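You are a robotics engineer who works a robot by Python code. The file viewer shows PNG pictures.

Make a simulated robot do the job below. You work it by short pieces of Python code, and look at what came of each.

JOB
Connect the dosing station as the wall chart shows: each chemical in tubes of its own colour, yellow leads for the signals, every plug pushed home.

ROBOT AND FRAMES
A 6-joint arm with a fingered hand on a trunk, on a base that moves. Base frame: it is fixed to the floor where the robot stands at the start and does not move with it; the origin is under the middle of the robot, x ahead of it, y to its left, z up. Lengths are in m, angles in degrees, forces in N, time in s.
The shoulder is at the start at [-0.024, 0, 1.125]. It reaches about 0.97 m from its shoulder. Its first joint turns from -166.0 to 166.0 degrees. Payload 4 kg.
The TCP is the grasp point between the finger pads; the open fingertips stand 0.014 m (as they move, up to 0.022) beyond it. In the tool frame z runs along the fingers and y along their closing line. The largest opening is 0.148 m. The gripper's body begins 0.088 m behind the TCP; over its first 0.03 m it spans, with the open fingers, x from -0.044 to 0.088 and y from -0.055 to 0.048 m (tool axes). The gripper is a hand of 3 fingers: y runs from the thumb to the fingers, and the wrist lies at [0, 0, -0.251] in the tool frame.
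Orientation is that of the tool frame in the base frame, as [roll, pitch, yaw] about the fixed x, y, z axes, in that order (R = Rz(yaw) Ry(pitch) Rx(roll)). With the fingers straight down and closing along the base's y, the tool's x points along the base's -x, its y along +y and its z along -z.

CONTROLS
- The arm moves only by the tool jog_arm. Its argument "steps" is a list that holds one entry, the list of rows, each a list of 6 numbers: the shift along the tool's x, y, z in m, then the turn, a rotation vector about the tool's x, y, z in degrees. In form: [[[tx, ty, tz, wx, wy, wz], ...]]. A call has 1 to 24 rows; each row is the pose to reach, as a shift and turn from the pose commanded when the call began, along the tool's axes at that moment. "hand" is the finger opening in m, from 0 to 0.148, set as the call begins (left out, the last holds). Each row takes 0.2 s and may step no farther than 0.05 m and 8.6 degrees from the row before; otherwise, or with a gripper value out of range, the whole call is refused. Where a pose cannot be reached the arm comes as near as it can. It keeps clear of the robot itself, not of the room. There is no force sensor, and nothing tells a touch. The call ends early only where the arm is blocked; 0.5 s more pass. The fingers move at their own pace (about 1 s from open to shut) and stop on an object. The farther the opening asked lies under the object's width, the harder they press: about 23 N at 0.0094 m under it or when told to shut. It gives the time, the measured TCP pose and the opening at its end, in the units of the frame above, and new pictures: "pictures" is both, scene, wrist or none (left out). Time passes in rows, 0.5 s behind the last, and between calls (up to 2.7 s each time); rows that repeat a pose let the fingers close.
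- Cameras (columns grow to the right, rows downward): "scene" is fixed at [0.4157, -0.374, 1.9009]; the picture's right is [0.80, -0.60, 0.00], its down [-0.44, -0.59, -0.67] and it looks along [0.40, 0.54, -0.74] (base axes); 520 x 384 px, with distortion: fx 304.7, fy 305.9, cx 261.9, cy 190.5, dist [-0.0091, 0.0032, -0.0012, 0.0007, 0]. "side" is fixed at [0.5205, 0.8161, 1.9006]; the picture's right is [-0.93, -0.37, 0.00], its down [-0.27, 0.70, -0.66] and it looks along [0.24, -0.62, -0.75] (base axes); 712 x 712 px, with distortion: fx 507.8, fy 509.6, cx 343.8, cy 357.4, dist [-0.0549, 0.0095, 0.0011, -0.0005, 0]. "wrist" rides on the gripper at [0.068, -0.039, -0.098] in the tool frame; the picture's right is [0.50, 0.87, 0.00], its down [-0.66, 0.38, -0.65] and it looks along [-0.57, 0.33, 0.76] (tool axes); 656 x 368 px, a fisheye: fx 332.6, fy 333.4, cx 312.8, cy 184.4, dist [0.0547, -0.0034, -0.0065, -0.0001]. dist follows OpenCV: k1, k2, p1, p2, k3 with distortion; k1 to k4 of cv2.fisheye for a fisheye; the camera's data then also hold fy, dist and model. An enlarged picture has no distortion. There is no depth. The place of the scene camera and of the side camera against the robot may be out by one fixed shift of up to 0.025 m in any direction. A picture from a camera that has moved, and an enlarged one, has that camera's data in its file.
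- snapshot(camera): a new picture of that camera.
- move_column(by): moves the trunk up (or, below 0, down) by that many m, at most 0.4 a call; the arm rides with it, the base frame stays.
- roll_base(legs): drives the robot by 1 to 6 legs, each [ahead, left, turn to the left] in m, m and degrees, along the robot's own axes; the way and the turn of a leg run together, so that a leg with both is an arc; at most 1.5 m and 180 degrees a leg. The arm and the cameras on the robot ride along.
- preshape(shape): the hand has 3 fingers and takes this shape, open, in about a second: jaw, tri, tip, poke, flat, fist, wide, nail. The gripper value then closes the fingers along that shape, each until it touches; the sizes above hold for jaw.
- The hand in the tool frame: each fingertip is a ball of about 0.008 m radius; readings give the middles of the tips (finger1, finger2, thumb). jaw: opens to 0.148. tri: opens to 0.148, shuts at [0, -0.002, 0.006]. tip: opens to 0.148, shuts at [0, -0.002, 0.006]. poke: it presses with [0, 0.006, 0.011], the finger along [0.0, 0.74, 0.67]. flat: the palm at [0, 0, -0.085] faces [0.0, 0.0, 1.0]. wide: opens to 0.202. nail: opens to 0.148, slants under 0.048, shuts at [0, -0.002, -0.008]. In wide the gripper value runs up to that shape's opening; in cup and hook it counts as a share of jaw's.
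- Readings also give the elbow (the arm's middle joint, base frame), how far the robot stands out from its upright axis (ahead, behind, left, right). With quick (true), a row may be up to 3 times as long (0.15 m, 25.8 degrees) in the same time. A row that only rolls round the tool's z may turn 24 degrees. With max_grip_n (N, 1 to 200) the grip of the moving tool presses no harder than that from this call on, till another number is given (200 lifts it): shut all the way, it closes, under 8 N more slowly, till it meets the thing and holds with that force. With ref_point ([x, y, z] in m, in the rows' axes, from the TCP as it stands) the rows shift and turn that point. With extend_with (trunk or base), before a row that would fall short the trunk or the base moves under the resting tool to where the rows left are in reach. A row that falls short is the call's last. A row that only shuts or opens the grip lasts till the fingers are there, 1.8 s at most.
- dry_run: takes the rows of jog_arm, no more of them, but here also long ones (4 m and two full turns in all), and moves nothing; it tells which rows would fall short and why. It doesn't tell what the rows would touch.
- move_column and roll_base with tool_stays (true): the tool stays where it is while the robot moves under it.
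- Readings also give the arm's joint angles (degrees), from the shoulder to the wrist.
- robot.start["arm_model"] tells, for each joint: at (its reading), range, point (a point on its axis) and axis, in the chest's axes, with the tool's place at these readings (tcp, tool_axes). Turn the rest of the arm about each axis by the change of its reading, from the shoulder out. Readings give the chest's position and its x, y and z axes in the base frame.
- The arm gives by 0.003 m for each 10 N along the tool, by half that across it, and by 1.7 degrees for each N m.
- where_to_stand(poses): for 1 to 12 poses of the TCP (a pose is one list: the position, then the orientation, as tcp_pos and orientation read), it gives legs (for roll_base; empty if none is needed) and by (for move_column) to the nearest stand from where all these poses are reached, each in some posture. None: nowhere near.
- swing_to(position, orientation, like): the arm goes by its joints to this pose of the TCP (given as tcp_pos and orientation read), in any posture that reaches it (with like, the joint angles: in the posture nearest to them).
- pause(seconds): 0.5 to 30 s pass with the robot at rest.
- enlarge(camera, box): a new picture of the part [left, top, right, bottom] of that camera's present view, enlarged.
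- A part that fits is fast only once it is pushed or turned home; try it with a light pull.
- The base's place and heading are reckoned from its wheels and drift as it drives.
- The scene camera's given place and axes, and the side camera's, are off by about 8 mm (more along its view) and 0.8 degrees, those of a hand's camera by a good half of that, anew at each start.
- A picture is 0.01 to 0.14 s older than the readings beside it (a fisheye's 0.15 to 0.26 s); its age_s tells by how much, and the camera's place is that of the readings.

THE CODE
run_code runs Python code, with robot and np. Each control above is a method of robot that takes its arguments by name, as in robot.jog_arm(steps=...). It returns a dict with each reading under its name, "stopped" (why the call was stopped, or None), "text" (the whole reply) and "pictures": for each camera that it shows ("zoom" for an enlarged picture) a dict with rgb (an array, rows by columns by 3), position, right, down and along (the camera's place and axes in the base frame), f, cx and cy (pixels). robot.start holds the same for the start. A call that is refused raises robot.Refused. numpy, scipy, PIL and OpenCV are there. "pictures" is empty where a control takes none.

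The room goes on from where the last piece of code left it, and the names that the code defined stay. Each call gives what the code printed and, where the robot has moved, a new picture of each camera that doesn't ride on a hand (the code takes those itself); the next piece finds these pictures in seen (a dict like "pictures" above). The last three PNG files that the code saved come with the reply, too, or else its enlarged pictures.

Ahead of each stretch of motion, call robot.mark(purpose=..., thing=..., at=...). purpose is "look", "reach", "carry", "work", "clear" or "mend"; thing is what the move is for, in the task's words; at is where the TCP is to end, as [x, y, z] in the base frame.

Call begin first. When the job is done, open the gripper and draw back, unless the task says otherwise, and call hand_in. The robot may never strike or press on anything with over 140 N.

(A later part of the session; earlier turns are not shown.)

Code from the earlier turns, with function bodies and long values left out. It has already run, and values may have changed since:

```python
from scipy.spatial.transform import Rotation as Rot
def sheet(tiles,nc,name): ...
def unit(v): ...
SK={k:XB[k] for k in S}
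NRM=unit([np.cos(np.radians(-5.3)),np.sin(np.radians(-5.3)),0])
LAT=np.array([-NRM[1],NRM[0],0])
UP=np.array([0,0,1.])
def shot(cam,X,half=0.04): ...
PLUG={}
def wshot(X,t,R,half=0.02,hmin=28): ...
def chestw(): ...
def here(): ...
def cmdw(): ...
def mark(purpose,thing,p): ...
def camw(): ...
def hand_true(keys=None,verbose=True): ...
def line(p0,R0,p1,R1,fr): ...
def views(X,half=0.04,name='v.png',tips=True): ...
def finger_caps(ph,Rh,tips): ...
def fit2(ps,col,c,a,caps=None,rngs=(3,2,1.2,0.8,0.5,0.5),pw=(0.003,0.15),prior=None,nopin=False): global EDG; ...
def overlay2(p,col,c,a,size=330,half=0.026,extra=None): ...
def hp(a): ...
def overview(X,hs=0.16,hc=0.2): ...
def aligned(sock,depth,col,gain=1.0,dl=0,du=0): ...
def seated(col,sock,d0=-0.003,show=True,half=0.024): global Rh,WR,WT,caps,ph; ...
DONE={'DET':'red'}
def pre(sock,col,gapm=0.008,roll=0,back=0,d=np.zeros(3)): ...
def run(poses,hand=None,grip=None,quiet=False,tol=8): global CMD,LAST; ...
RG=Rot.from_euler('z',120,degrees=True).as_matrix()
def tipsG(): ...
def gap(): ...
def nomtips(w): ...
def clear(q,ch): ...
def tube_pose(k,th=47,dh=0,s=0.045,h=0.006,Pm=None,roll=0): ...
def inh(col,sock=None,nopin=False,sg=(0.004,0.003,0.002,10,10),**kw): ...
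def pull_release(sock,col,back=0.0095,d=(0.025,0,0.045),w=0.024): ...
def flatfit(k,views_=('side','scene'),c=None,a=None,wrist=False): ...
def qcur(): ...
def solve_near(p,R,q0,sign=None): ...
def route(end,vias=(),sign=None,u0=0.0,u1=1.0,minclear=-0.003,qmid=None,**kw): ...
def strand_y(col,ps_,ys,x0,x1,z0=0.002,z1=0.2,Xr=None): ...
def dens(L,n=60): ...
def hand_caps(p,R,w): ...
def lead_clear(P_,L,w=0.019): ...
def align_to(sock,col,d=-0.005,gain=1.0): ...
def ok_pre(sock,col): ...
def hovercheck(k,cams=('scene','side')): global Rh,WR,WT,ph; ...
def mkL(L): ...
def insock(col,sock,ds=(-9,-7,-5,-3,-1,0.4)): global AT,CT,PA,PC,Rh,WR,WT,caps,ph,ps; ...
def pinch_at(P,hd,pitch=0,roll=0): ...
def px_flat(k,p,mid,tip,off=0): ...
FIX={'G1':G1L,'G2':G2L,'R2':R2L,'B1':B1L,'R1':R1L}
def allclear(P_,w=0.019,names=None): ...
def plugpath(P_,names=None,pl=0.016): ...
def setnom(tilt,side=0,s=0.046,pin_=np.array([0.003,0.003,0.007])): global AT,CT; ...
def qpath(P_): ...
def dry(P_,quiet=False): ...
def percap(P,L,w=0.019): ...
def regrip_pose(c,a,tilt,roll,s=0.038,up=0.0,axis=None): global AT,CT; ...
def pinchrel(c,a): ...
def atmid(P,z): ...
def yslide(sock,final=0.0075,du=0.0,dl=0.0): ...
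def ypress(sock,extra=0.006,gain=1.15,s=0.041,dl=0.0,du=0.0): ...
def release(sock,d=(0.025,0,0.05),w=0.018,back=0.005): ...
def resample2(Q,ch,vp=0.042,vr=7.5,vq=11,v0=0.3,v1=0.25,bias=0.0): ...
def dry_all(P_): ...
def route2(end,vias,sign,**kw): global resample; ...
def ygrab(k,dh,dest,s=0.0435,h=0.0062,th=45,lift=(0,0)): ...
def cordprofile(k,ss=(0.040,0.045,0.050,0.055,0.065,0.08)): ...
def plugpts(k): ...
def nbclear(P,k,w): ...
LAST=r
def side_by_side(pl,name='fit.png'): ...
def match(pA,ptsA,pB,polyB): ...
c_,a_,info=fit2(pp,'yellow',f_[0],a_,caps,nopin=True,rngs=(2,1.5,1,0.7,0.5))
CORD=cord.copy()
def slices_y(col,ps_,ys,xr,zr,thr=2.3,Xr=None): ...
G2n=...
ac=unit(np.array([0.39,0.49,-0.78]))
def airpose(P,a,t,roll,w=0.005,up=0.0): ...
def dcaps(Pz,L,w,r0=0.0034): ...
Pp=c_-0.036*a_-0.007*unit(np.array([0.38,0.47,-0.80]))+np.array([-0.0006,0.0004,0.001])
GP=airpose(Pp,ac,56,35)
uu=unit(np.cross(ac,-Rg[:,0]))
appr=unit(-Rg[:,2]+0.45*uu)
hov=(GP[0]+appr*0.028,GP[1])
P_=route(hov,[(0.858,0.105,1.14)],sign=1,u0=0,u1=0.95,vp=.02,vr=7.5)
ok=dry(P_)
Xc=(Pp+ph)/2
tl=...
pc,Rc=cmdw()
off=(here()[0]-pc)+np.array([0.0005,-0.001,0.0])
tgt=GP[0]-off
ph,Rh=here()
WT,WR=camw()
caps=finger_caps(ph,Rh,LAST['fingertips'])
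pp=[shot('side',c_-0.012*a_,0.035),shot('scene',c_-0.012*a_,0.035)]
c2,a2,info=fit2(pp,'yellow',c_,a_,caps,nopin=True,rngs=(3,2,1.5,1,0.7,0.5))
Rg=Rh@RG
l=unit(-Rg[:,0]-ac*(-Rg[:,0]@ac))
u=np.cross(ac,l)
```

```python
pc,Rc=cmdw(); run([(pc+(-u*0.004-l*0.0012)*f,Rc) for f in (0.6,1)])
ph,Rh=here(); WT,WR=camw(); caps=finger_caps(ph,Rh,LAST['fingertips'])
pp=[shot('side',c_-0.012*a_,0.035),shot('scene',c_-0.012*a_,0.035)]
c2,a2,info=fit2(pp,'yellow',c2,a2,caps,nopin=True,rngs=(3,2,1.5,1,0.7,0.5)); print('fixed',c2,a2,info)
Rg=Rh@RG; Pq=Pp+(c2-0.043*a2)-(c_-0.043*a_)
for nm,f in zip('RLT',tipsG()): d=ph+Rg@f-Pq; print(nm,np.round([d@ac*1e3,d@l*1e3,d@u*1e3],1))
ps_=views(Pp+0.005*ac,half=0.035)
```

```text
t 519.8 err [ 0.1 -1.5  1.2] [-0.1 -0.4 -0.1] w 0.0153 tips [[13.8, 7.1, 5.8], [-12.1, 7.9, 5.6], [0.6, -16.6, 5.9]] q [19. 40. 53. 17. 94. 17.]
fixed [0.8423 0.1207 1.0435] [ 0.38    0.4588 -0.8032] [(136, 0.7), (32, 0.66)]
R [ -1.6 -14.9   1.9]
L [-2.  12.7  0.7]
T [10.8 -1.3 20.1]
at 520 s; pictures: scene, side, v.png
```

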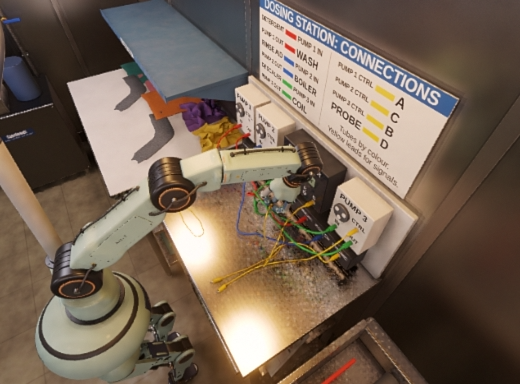

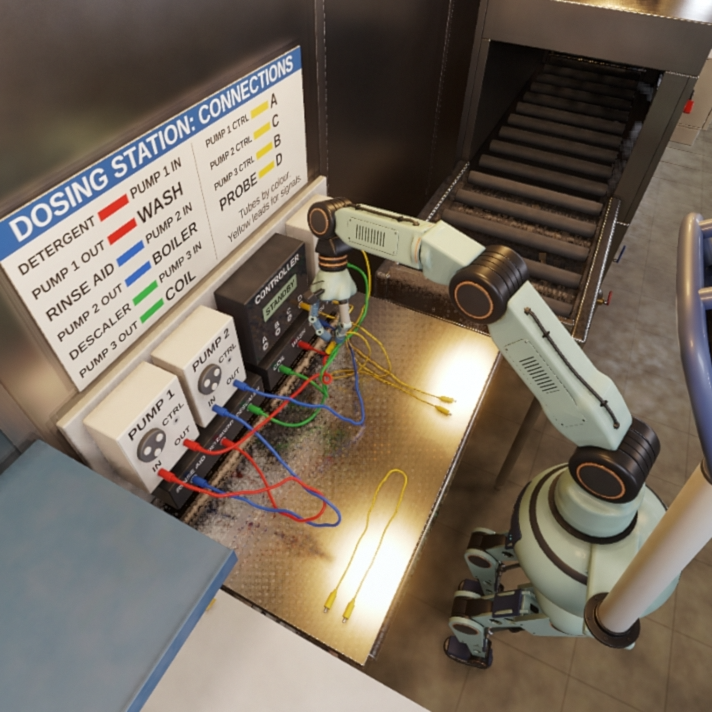

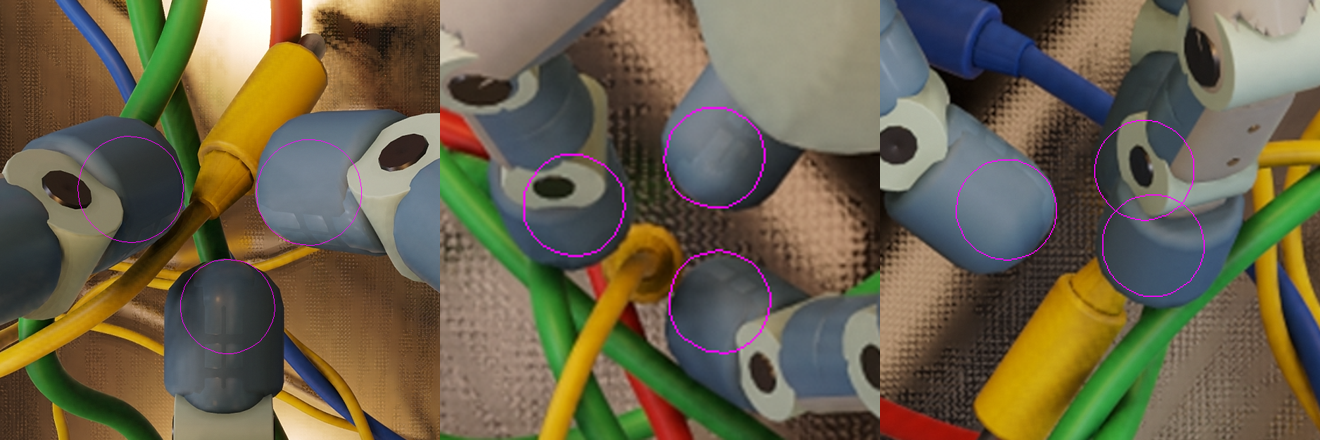

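```python
pc,Rc=cmdw(); Lf=ph+Rg@tipsG()[1]-(ph-pc); rows=[]
for f in (0.4,0.8,1.0):
    D=Rot.from_rotvec(ac*np.radians(11*f)).as_matrix(); rows.append((Lf+D@(pc-Lf)+l*0.001*f,D@Rc))
q=solve_near(*rows[-1],qcur(),1); print(np.degrees(q).round(),clear(q,chestw()),'right finger moves',((rows[-1][0]+rows[-1][1]@RG@tipsG()[0]-pc-Rc@RG@tipsG()[0])@np.stack([ac,l,u],1)*1000).round(1))
ok=dry(rows); print(ok); assert ok[0]
run(rows)
ph,Rh=here(); WT,WR=camw(); caps=finger_caps(ph,Rh,LAST['fingertips'])
pp=[shot('side',c_-0.012*a_,0.035),shot('scene',c_-0.012*a_,0.035)]
c2,a2,info=fit2(pp,'yellow',c2,a2,caps,nopin=True,rngs=(3,2,1.5,1,0.7,0.5)); print('fixed',c2,a2,info)
Rg=Rh@RG; Pq=Pp+(c2-0.043*a2)-(c_-0.043*a_); l=unit(-Rg[:,0]-ac*(-Rg[:,0]@ac)); u=np.cross(ac,l)
for nm,f in zip('RLT',tipsG()): d=ph+Rg@f-Pq; print(nm,np.round([d@ac*1e3,d@l*1e3,d@u*1e3],1))
ps_=views(Pp+0.005*ac,half=0.035)
```

```text
[ 21.  44.  48.  22. 100.  25.] (np.float64(0.03313000571330178), 'panel7') right finger moves [ 0.   1.3 -5.3]
every row is in reach
(True, 'every row is in reach')
t 520.9 err [-0.9 -1.2  1.8] [ 0.  -0.4 -0.2] w 0.0153 tips [[13.8, 7.1, 5.8], [-12.1, 7.9, 5.6], [0.6, -16.6, 5.9]] q [ 21.  43.  49.  22. 100.  25.]
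fixed [0.8414 0.121  1.0444] [ 0.382   0.4788 -0.7905] [(139, 0.77), (35, 0.71)]
R [ -1.3 -13.2  -0.6]
L [-1.7 14.4 -1.8]
T [11.   0.4 17.6]
at 521 s; pictures: scene, side, v.png
```

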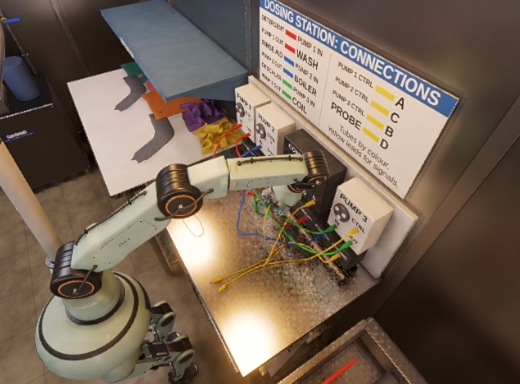

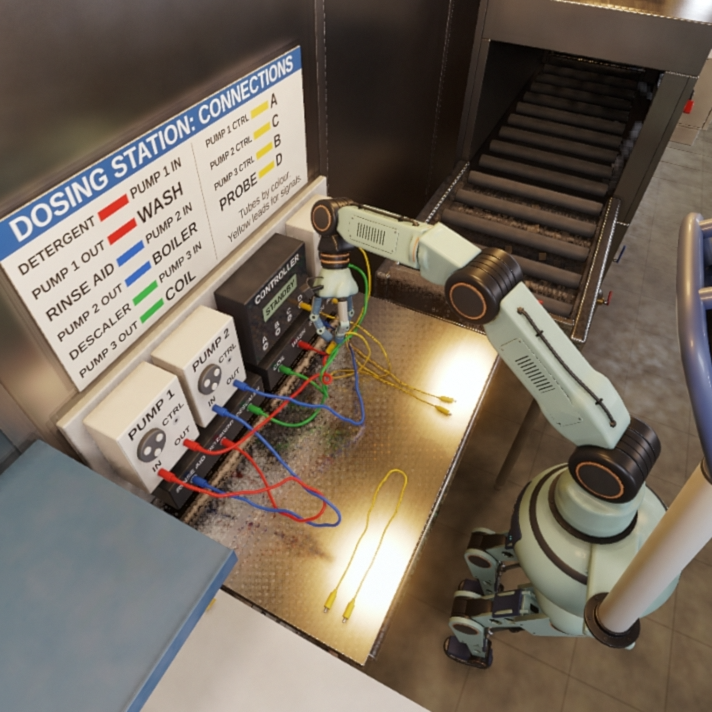

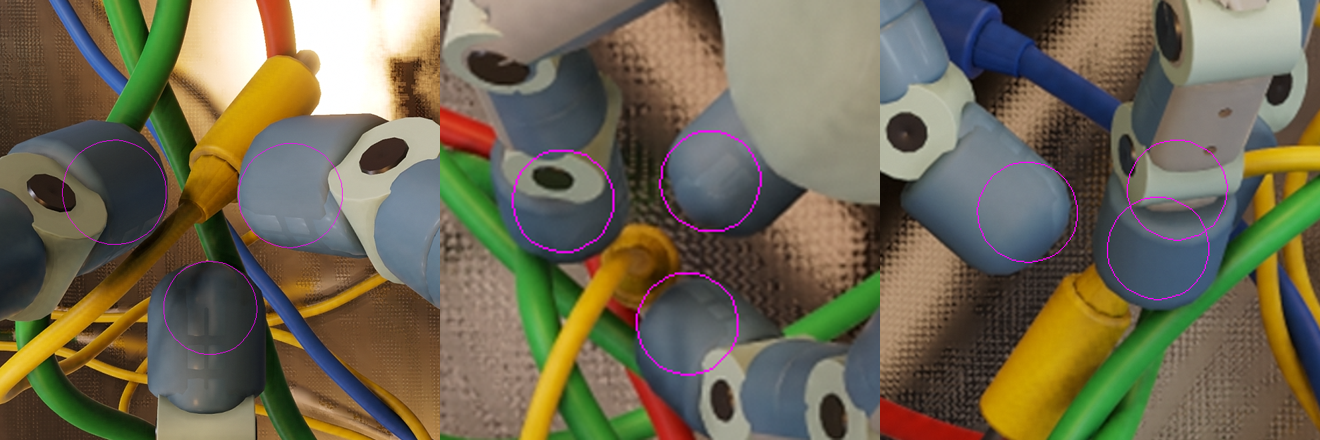

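```python
pc,Rc=cmdw(); run([(pc-u*0.0012,Rc)]*4,hand=0.0,grip=6); print('gap',gap())
ph,Rh=here(); WT,WR=camw(); caps=finger_caps(ph,Rh,LAST['fingertips'])
pp=[shot('side',c_-0.012*a_,0.035),shot('scene',c_-0.012*a_,0.035),wshot(c_-0.015*a_,WT,WR,half=0.035)]
c3,a3,info=fit2(pp,'yellow',c2,a2,caps,nopin=True,rngs=(3,2,1.5,1,0.7,0.5)); print('fixed',c3,a3,info)
Rg=Rh@RG; l=unit(-Rg[:,0]-a3*(-Rg[:,0]@a3)); u3=np.cross(a3,l)
for nm,f in zip('RLT',tipsG()): d=ph+Rg@f-c3; print(nm,np.round([d@a3*1e3,d@l*1e3,d@u3*1e3],1))
CT=Rg.T@(c3-ph); AT=Rg.T@a3; print('tilt %.1f side %.1f'%(np.degrees(np.arctan2(AT[2],-AT[1])),np.degrees(np.arcsin(AT[0]))))
sheet([overlay2(p,'yellow',c3,a3,size=400,half=0.035) for p in pp],3,'fit.png')
```

```text
t 522.2 err [-1.2 -1.2  2.3] [ 0.  -0.4 -0.2] w 0.0 tips [[5.2, 2.7, 8.5], [-6.8, 4.9, 8.4], [-0.3, -8.1, 8.1]] q [21. 43. 49. 22. 99. 25.]
gap 14.537537618180046
fixed [0.8384 0.123  1.0451] [ 0.3652  0.1765 -0.914 ] [(94, 0.82), (52, 0.67)]
R [-35.8 -21.6  -1.9]
L [-41.2  -8.1  -2.5]
T [-34.1 -12.6   6.2]
tilt 60.9 side 19.1
at 523 s; pictures: scene, side, fit.png
```

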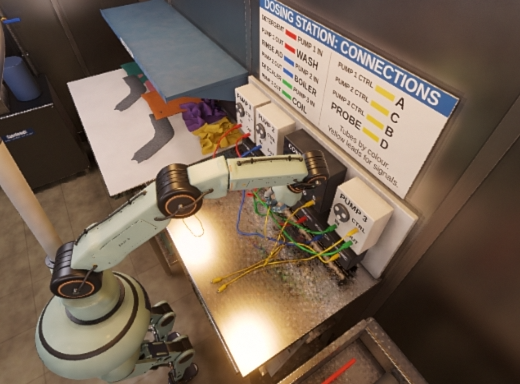

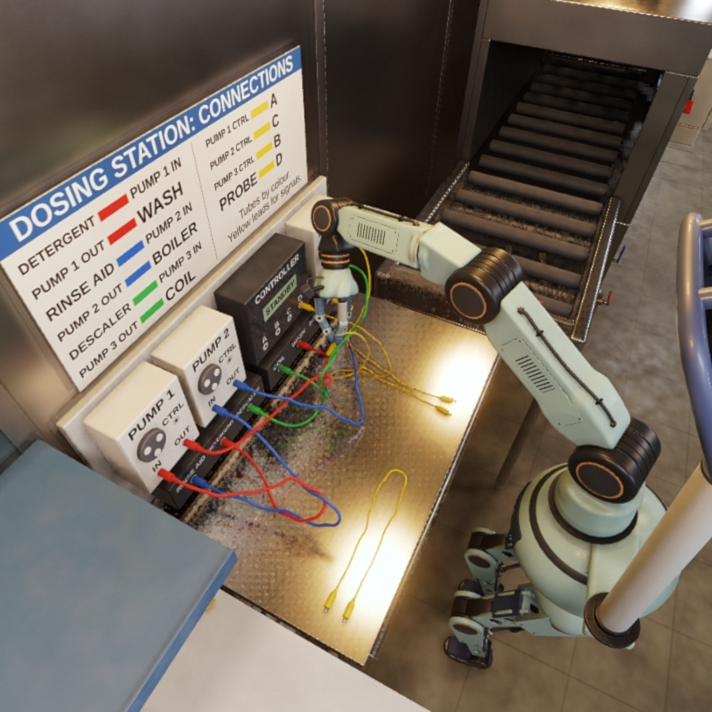

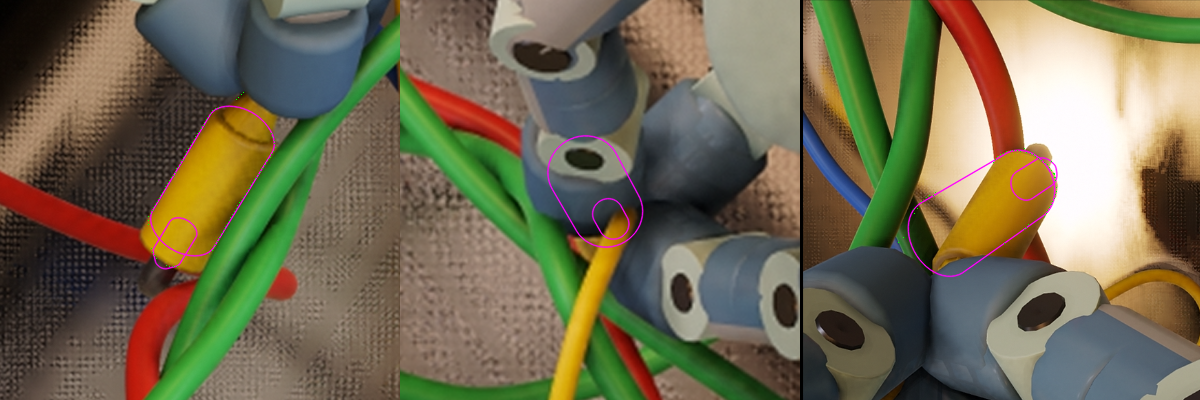

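```python
setnom(58,s=0.043,pin_=np.array([0.0,0.0035,0.008])); inh('yellow',use=(0,2),sg=(0.003,0.002,0.002,8,8)); print(CT,AT)
TG=tipsG(); Pm=(TG[0]+TG[1])/2; print(Pm)
setnom(61,side=0,s=0.043,pin_=Pm); ph=here()[0]
for roll in (8,13,18):
    end=pre('C','yellow',gapm=0.013,roll=roll,d=UP*0.001); print(roll,end[0].round(4),np.degrees(solve_near(*end,qcur(),1)).round())
end=pre('C','yellow',gapm=0.013,roll=13,d=UP*0.001)
FIX['G2']=np.vstack([FIX['G2'][FIX['G2'][:,1]<-0.04],G2n,FIX['G2'][(FIX['G2'][:,1]>0.15)&(FIX['G2'][:,2]<1.04)]])
P_=route(end,[(0.842,0.098,1.103),(0.868,0.09,1.10)],sign=1,u0=0.03,u1=0.95,vp=.02,vr=7.0)
plugpath(P_,pl=0.009); allclear(P_,0.002,('G1','G2','Y2D')); ok=dry(P_); print(ok,len(P_))
```

```text
t 522.2 w 0.0 gap 14.5 tilt 62.5 side 0.7 | (along,left,up) R,L,top [[-45.3, -7.7, -0.3], [-46.1, 6.8, -1.0], [-41.0, 0.3, 7.8]] [(95, 0.91), (99, 0.84)] socks 2 [0.8394 0.1227 1.0392] heading 58.2 pitch -55.8
[ 0.0005 -0.0178  0.0485] [ 0.0119 -0.4613  0.8871]
[0.0004 0.0039 0.0083]
8 [0.8857 0.0861 1.0787] [ 18.  17. 117. 142.  27. -82.]
13 [0.8857 0.0855 1.0786] [ 20.  17. 117. 136.  29. -73.]
18 [0.8856 0.0848 1.0785] [ 21.  18. 116. 131.  32. -65.]
rows 17 min clear 0.042 panel7 at 0 margin 17 min|q6| 29 end q [ 20.  17. 117. 136.  29. -73.]
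(0.832 0.100 1.089 h56 p-52 r28) (0.836 0.099 1.098 h52 p-39 r33) (0.840 0.098 1.103 h46 p-26 r37) (0.846 0.097 1.103 h38 p-15 r37) (0.854 0.095 1.102 h27 p-6 r35) (0.863 0.092 1.101 h16 p-0 r30) (0.872 0.089 1.099 h5 p2 r22) (0.880 0.087 1.089 h-3 p1 r15) (0.886 0.085 1.079 h-5 p-0 r13) (0.886 0.085 1.079 h-5 p-0 r13)
plug-to-tubes 4G1 10G1 16G1 21G1 25G2 27G1 29G1 32G1 35G1 39G1 43G1 47G1 50G1 52Y2D 50Y2D 50Y2D 50Y2D
G1: -8/3 -3/3 1/3 4/3 4/4 3/4 3/4 2/4 -0/4 -2/4 -3/4 -3/4 -3/4 -4/4 -7/4 -10/4 -12/5
G2: -7/6 -2/6 3/6 7/6 10/6 12/6 12/4 11/5 10/5 9/5 9/5 8/5 8/5 6/5 4/5 2/5 -3/9
Y2D: -3/4 -2/4 -3/4 -5/4 -9/5 -13/5 -15/5 -15/5 -14/5 -14/5 -15/5 -14/5 -11/5 -8/5 -5/5 -3/5 -2/5
every row is in reach
(True, 'every row is in reach') 17
at 523 s; pictures: scene, side, fit.png
```

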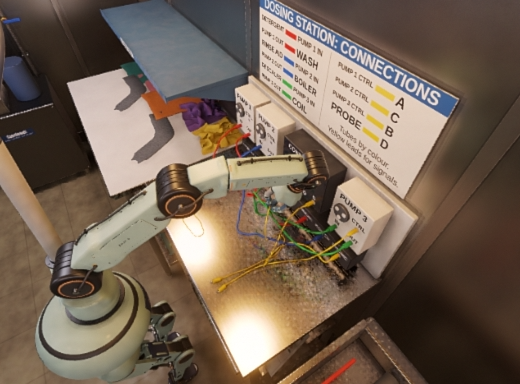

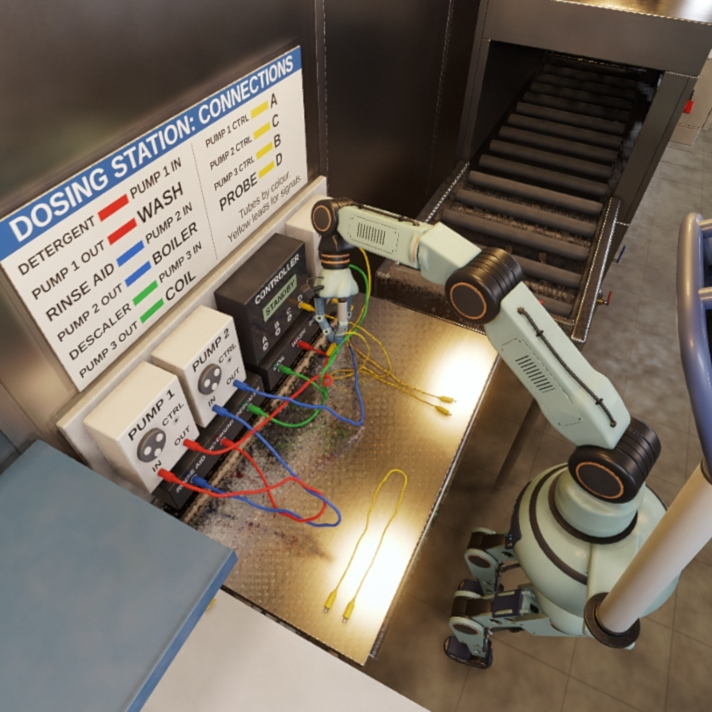

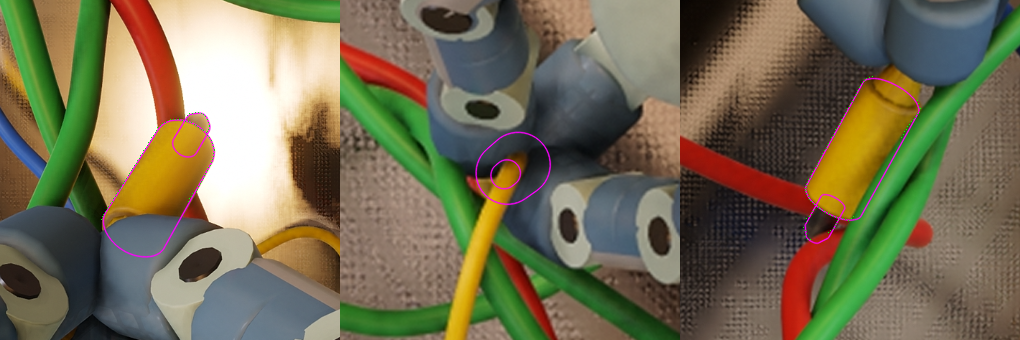

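```python
setnom(64,side=0,s=0.0452,pin_=Pm); ph=here()[0]
end=pre('C','yellow',gapm=0.012,roll=3,d=UP*0.001)
P_=route(end,[(0.842,0.099,1.112),(0.866,0.092,1.112)],sign=1,u0=0.05,u1=0.92,vp=.02,vr=7.0)
plugpath(P_,pl=0.009); allclear(P_,0.002,('G1','G2','Y2D')); ok=dry(P_); print(ok,len(P_)); assert ok[0]
mark('carry','yellow lead plug to C',end[0]); run(P_,grip=10); print(gap())
inh('yellow',sock='C',use=(0,1,2),sg=(0.004,0.004,0.003,12,12))
```

```text
rows 20 min clear 0.043 panel7 at 0 margin 10 min|q6| 30 end q [ 17.  17. 120. 154.  30. -98.]
(0.831 0.100 1.091 h60 p-55 r27) (0.835 0.100 1.106 h54 p-36 r35) (0.841 0.099 1.112 h45 p-18 r37) (0.851 0.097 1.112 h31 p-4 r33) (0.864 0.093 1.112 h15 p4 r24) (0.875 0.090 1.107 h2 p5 r10) (0.883 0.087 1.084 h-5 p0 r3) (0.884 0.087 1.078 h-5 p-0 r3)
plug-to-tubes 4G1 9G1 15G1 21G1 25G2 29G2 32G2 35G2 38G2 42G1 46G1 49G1 53G1 56G1 58Y2D 55Y2D 53Y2D 50Y2D 50Y2D 50Y2D
G1: -5/3 -0/3 4/3 8/3 10/3 11/4 11/4 10/4 9/4 7/4 6/4 5/5 6/5 7/5 9/5 8/5 6/5 2/4 -5/5 -10/5
G2: -6/6 -0/6 4/3 7/3 11/3 14/3 16/4 15/4 14/5 13/5 13/5 14/5 15/5 15/5 15/5 14/5 9/8 5/8 -1/8 -5/8
Y2D: 0/4 1/4 1/4 0/4 -2/5 -5/5 -8/5 -12/5 -13/5 -13/5 -13/5 -13/5 -12/5 -10/5 -9/5 -8/5 -8/5 -6/5 -2/5 -0/5
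every row is in reach
(True, 'every row is in reach') 20
t 527.1 err [ 0.  -1.8  2.8] [-0.  -0.4 -0.2] w 0.0 tips [[3.5, 1.5, 8.1], [-6.2, 5.0, 9.2], [0.2, -6.7, 7.9]] q [ 17.  16. 120. 154.  30. -98.]
13.399253710561645
t 527.1 w 0.0 gap 13.4 tilt 52.2 side -3.6 | (along,left,up) R,L,top [[-44.8, -4.5, 3.8], [-45.1, 8.9, 4.4], [-41.1, 3.2, 9.8]] [(56, 0.59), (116, 0.44), (122, 0.68)] socks 0 [0.9352 0.0801 1.0803] heading -2.5 pitch 12.4
  tip (depth,left,up) [-10.63  -0.34   9.58] face [-19.49  -0.78   7.64] yaw 2.8 pitch 12.4 hand-cmd [ 0.2 -1.8  2.8]
at 527 s; pictures: scene, side, fit.png
```

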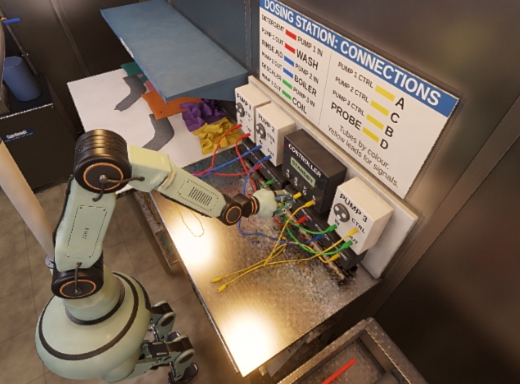

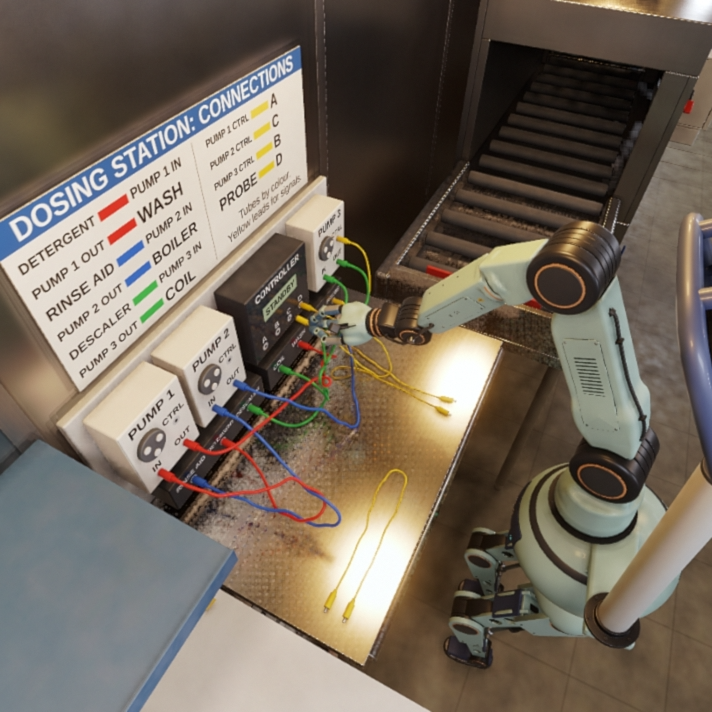

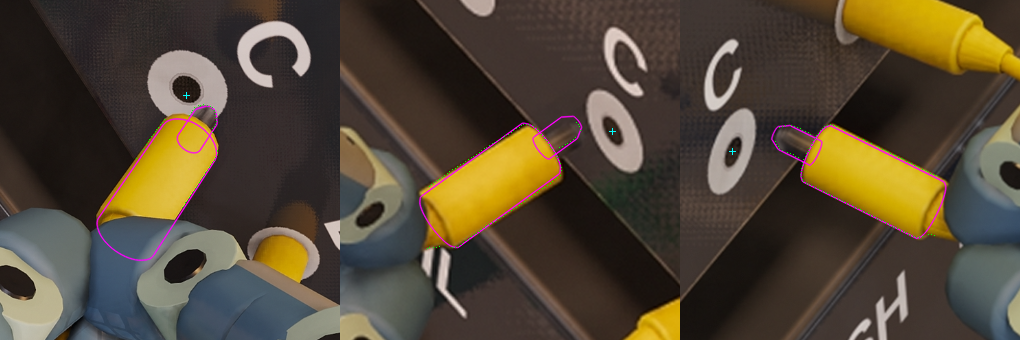

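```python
inh('yellow',sock='C',use=(1,2),sg=(.002,.002,.002,5,5))
def align_roll(sock,d=-0.003,droll=0,gain=1.0,go=True,du=0,dl=0):
    pc,Rc=cmdw(); e=aligned(sock,d,'yellow',gain=gain,du=du,dl=dl); D=Rot.from_rotvec(NRM*np.radians(droll)).as_matrix(); o=ph-pc; piv=SK[sock]+du*UP+dl*LAT
    e=(piv+D@(e[0]+o-piv)-o,D@e[1]); q=solve_near(*e,qcur()); print(np.degrees(q).round(),clear(q,chestw()))
    ang=np.degrees(np.linalg.norm(Rot.from_matrix(e[1]@Rc.T).as_rotvec())); rows=line(pc,Rc,*e,(0.3,0.65,0.92,1) if ang<12 else (0.12,0.33,0.56,0.78,0.94,1))
    ok=dry(rows); print(ang,ok)
    if go and ok[0]: run(rows)
align_roll('C',droll=10,go=False)
```

```text
t 527.1 w 0.0 gap 13.4 tilt 54.3 side -1.1 | (along,left,up) R,L,top [[-44.7, -5.5, 3.1], [-45.7, 7.9, 3.6], [-41.6, 2.4, 9.1]] [(115, 0.54), (135, 0.64)] socks 0 [0.9353 0.0791 1.0795] heading -5.0 pitch 10.2
  tip (depth,left,up) [-10.33  -1.68   8.39] face [-19.26  -1.73   6.78] yaw 0.3 pitch 10.2 hand-cmd [ 0.2 -1.8  2.8]
[ 19.  17. 111. 112.  21. -49.] (np.float64(0.05536934857386948), 'panel0')
every row is in reach
14.237058729890773 (True, 'every row is in reach')
at 527 s; pictures: scene, side, fit.png
```

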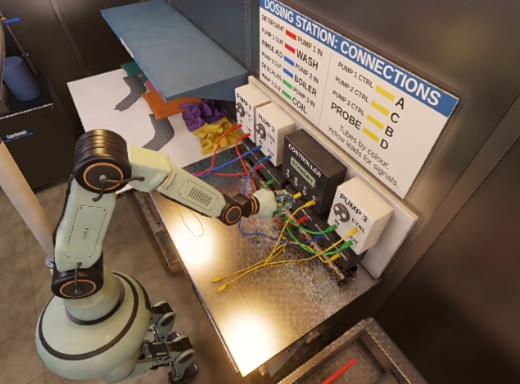

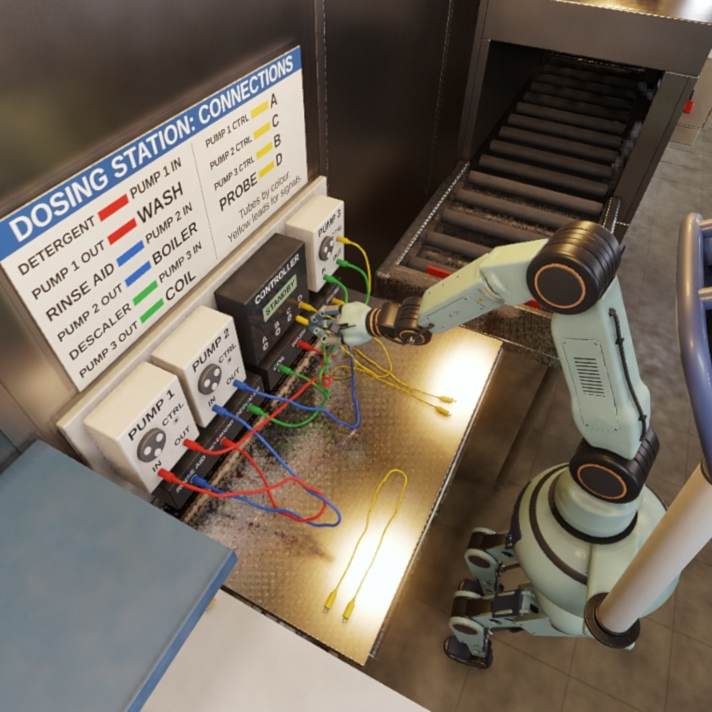

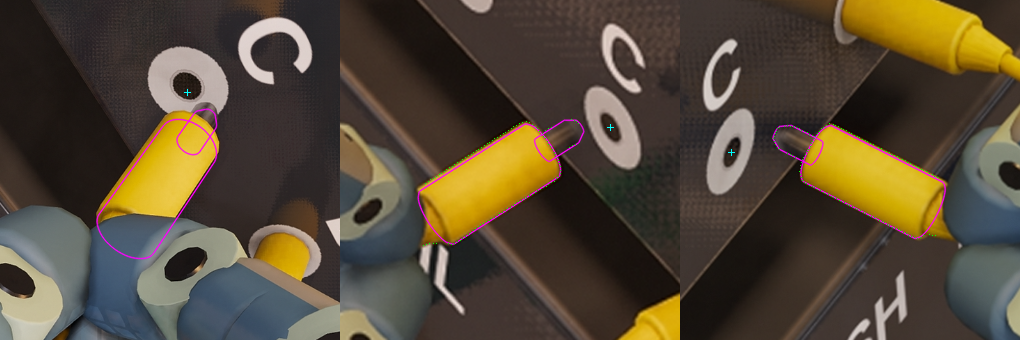

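```python
mark('carry','yellow lead plug to C',SK['C']-NRM*0.058)
align_roll('C',d=-0.0035,droll=10,gain=1.1)
inh('yellow',sock='C',use=(1,2),sg=(.002,.002,.002,5,5))
```

```text
[ 19.  17. 110. 107.  21. -44.] (np.float64(0.055710112886927496), 'panel0')
every row is in reach
14.975296765943657 (True, 'every row is in reach')
t 528.6 err [-1.9 -3.1  2.1] [-0.  -0.4 -0.2] w 0.0 tips [[3.5, 1.5, 8.1], [-6.2, 5.0, 9.2], [0.2, -6.7, 7.9]] q [ 20.  16. 111. 108.  21. -45.]
t 528.6 w 0.0 gap 13.4 tilt 55.7 side -2.1 | (along,left,up) R,L,top [[-46.2, -5.7, 3.2], [-46.9, 7.7, 3.6], [-43.0, 2.1, 9.3]] [(102, 0.56), (131, 0.64)] socks 1 [0.9425 0.0802 1.072 ] heading -3.8 pitch -2.1
  tip (depth,left,up) [-3.15  0.19 -0.98] face [-12.22  -0.05  -0.65] yaw 1.5 pitch -2.1 hand-cmd [-0.7 -3.2  2.9]
at 529 s; pictures: scene, side, fit.png
```

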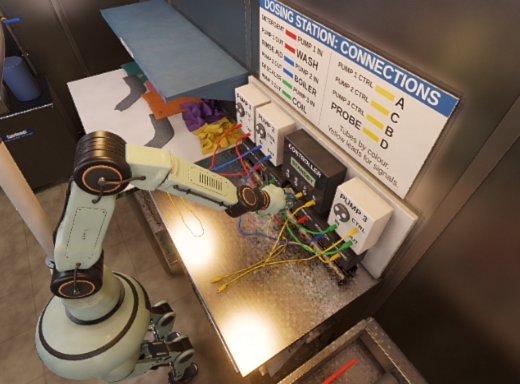

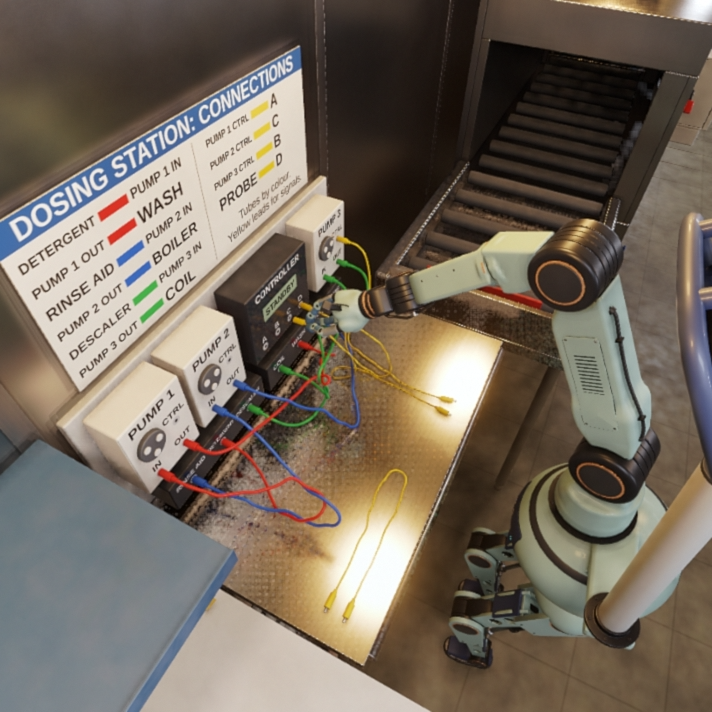

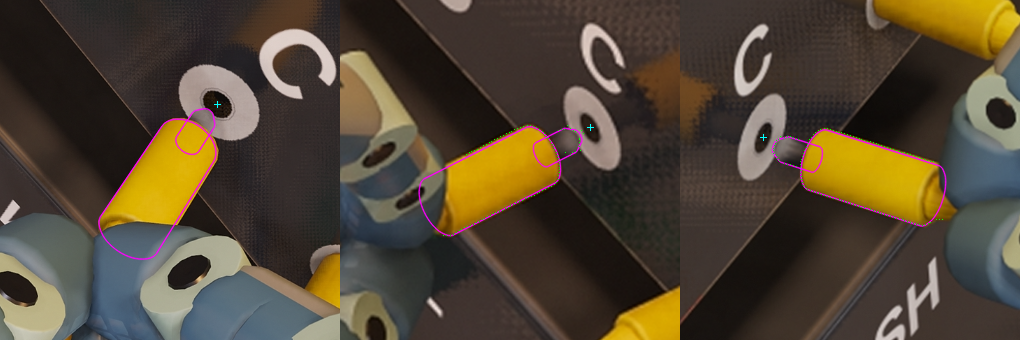

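```python
yslide('C',final=0.006)
insock('yellow','C',ds=(-9,-7,-5,-3,-1))
```

```text
t 529.7 err [-4.6 -1.4  3.4] [ 0.2 -0.1 -0. ] w 0.0 tips [[3.6, 1.2, 7.8], [-6.2, 5.0, 9.2], [0.2, -6.7, 7.9]] q [ 18.  17. 111. 118.  20. -53.]
C face [-6.61  0.43  0.52] yaw -0.2 pitch 0.7 [(91, 0.51), (111, 0.64)] pinch behind face 46.4 gap 13.4 hand-cmd [-4.1 -2.8  3.7]
at 530 s; pictures: scene, side, fit.png
```

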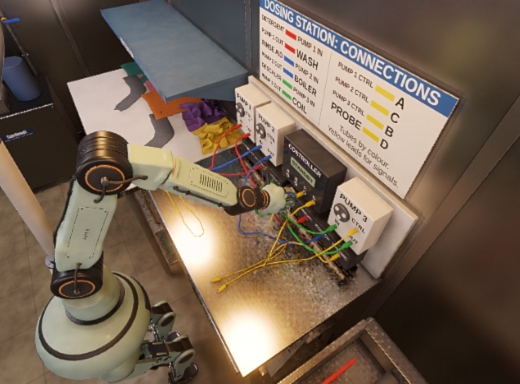

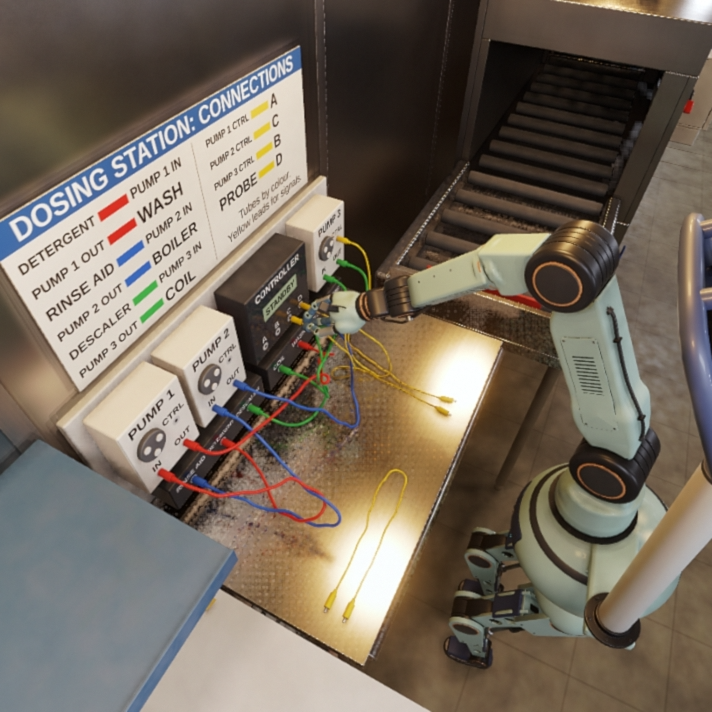

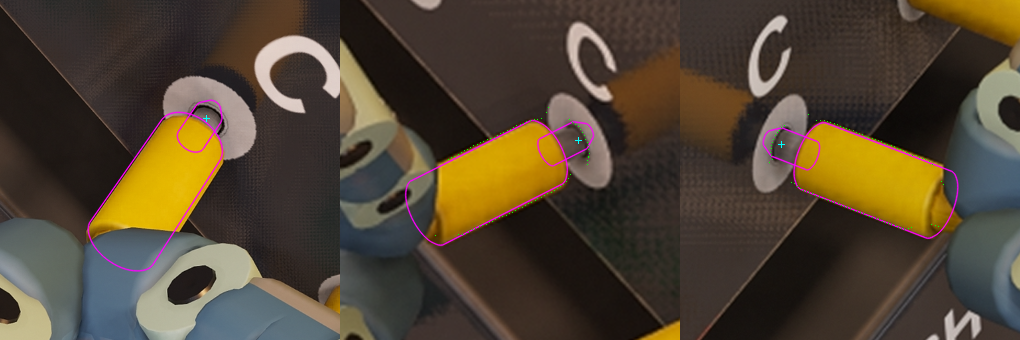

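```python
ypress('C',extra=0.0075,gain=1,s=0.045,du=-0.0008)
insock('yellow','C',ds=(-5,-3,-1,0.4))
```

```text
shift [14.1 -0.6 -0.8]
t 530.9 err [-7.5 -2.3  3.1] [ 0.2 -0.3 -0.3] w 0.0 tips [[3.4, 0.8, 6.5], [-8.0, 3.8, 8.8], [0.1, -8.0, 7.9]] q [ 18.  19. 109. 117.  20. -52.]
C face [ 0.47  0.08 -0.05] yaw 0.0 pitch 2.7 [(82, 0.57), (100, 0.71)] pinch behind face 43.2 gap 14.3 hand-cmd [-7.2 -3.4  3.2]
at 531 s; pictures: scene, side, fit.png
```

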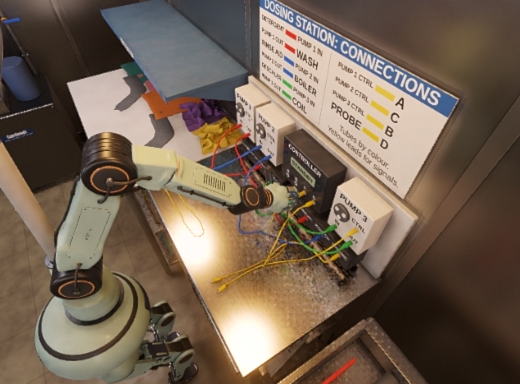

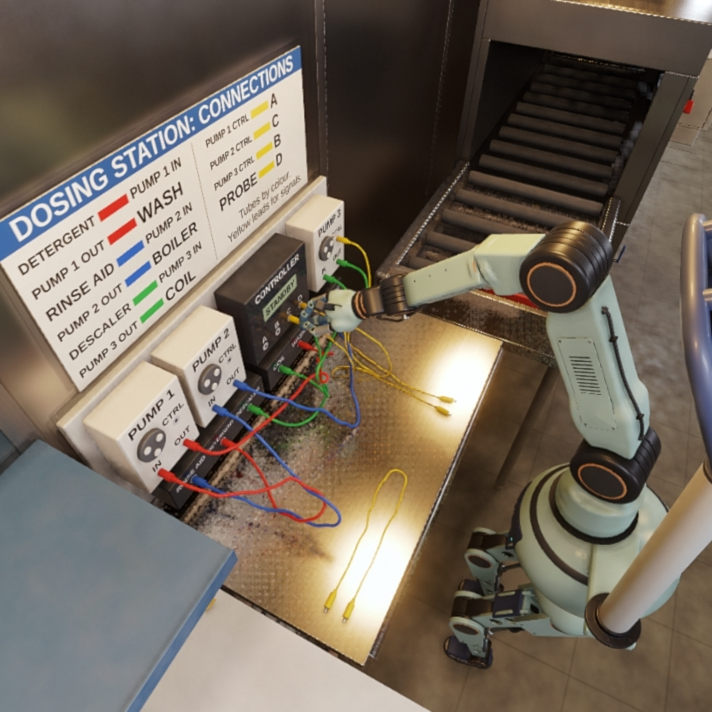

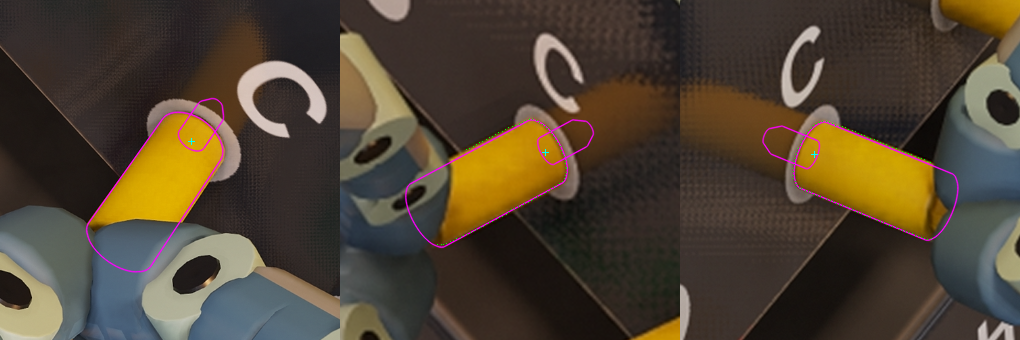

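```python
pull_release('C','yellow',back=0.009,d=(0.04,0.015,0.075),w=0.018)
DONE['C']=seated('yellow','C',0)
overview(np.array([0.72,0.09,0.96]),0.22,0.24)
```

```text
t 531.7 err [ 0.8 -2.2  3.1] [ 0.2 -0.6 -0.2] w 0.0 tips [[3.4, 0.8, 6.5], [-8.0, 3.8, 8.8], [0.1, -8.0, 7.9]] q [ 18.  18. 110. 119.  21. -54.]
t 533.9 err [-2.2 -2.3  0.1] [ 0.2 -0.6 -0.2] w 0.0186 tips [[14.2, 8.1, 5.1], [-15.0, 8.2, 6.6], [0.0, -16.2, 6.4]] q [ 18.   6. 114.  97.  18. -31.]
C face [0.45 0.17 0.15] yaw -0.1 pitch 2.3 [(108, 0.53), (108, 0.6), (118, 0.67)]
at 534 s; pictures: scene, side, seat.png, v.png
```

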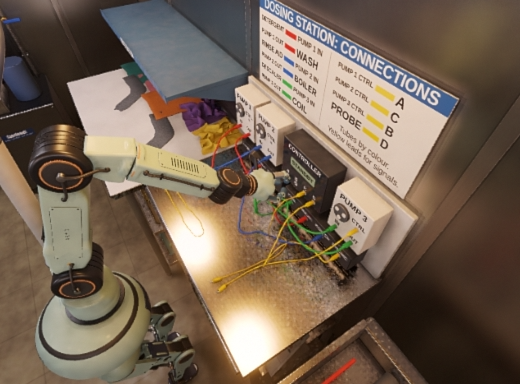

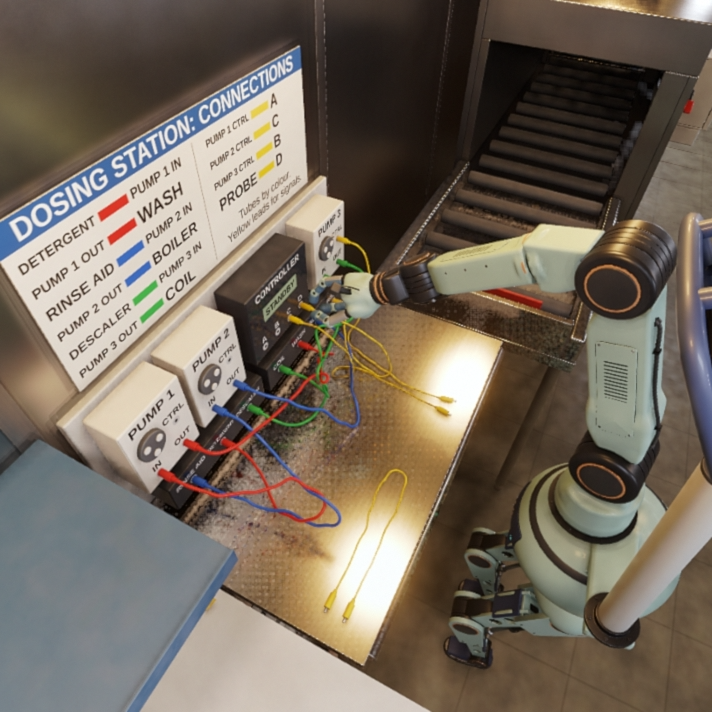

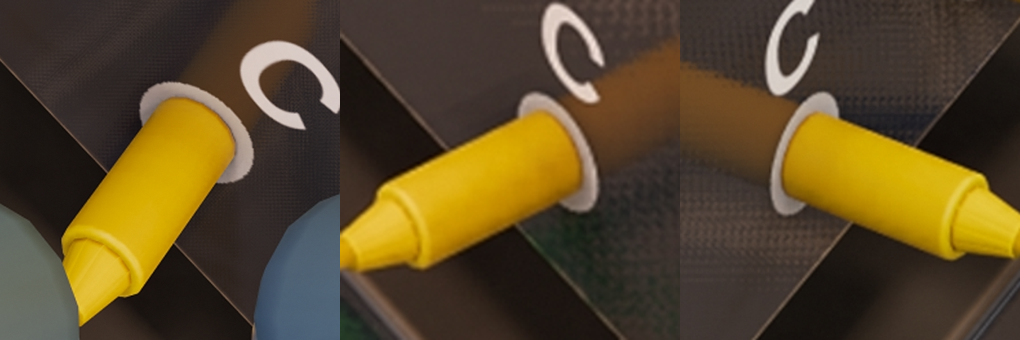

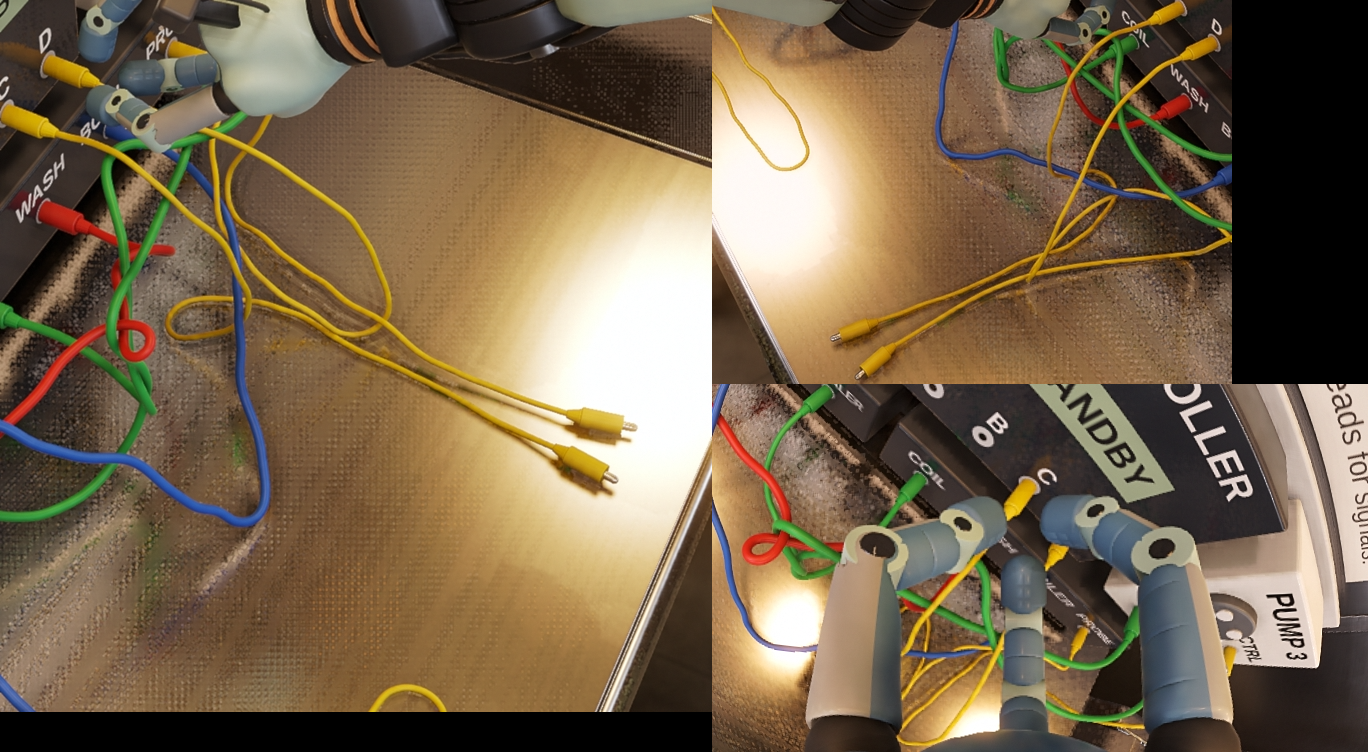

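```python
pD=shot('side',np.array([0.72,0.09,0.96]),0.22)
for k,mid,tip in (('Y4a',(587,466),(616,481)),('Y3b',(603,422),(636,427))):
    c,a=px_flat(k,pD,mid,tip); print(k,c,hp(a)); PLUG[k]=(c,a)
tl=flatfit('Y4a')+flatfit('Y3b'); sheet(tl,4,'fit.png')
for k in ('Y4a','Y3b'): cordprofile(k,(0.038,0.040,0.043,0.046,0.05,0.06,0.075))
for k,nb in (('Y4a','Y3b'),('Y3b','Y4a')):
    for dh in (-15,0,15):
        P=tube_pose(k,45,dh,s=0.043,h=0.0075); print(k,dh,nbclear(P,nb,0.014),np.degrees(solve_near(*P,qcur(),1)).round(),(P[0]-0.251*P[1][:,2]).round(3))
```

```text
Y4a [0.5549 0.0744 0.8988] heading 167.4 pitch -0.0
Y3b [0.5541 0.0314 0.8988] heading -168.9 pitch -0.0
Y4a [0.556  0.0736 0.8988] heading 166.2 pitch -0.4 [(155, 0.87), (152, 0.54)]
Y3b [0.5551 0.0318 0.8987] heading -172.7 pitch -0.9 [(173, 0.82), (150, 0.71)]
Y4a (behind,left,height,radius) [(38, 0.0, 5.7, 1.6), (40, 0.0, 5.3, 1.7), (43, 0.0, 4.9, 1.6), (46, 0.0, 4.4, 1.7), (50, 0.0, 3.8, 1.8), (60, 0.0, 2.7, 1.8), (75, -0.5, 2.0, 1.9)]
Y3b (behind,left,height,radius) [(38, 0.9, 6.2, 1.6), (40, 1.3, 6.0, 1.6), (43, 1.9, 5.9, 1.5), (46, 2.4, 5.7, 1.5), (50, 3.1, 5.7, 1.5), (60, 4.8, 5.4, 1.7), (75, 7.8, 5.4, 1.9)]
Y4a -15 [23, 35, 60, 23, 25, 26, -10, -5, 27] [  26.   43.   92.    4.   84. -121.] [ 0.754 -0.022  1.085]
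Y4a 0 [19, 31, 60, 25, 33, 39, -9, -5, 23] [  21.   42.   92.   -3.   83. -127.] [0.771 0.021 1.085]
Y4a 15 [15, 28, 59, 27, 39, 52, -8, -6, 17] [  16.   41.   95.  -11.   81. -132.] [0.776 0.067 1.085]
Y3b -15 [16, 28, 60, -10, -7, 17, 26, 36, 52] [  22.   43.   91.   -8.   83. -131.] [0.774 0.013 1.085]
Y3b 0 [19, 32, 60, -11, -5, 24, 25, 30, 39] [  17.   41.   94.  -16.   79. -136.] [0.774 0.06  1.085]
Y3b 15 [23, 35, 61, -12, -6, 27, 22, 23, 25] [  13.   39.  100.  -24.   74. -141.] [0.762 0.105 1.085]
at 534 s; pictures: fit.png
```

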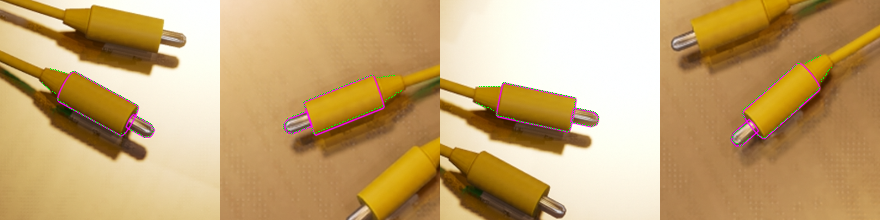

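```python
Xc=np.array([0.81,0.08,1.02]); ph,Rh,WT,WR,ob=hand_true(verbose=False)
pD=shot('side',Xc,0.15); pS=shot('scene',Xc,0.19); pw=wshot(np.array([0.84,0.08,1.04]),WT,WR,half=0.1); side_by_side([pD,pS,pw])
```

```text
0 (712, 712, 3)
712 (385, 520, 3)
1232 (656, 656, 3)
at 534 s; pictures: fit.png
```

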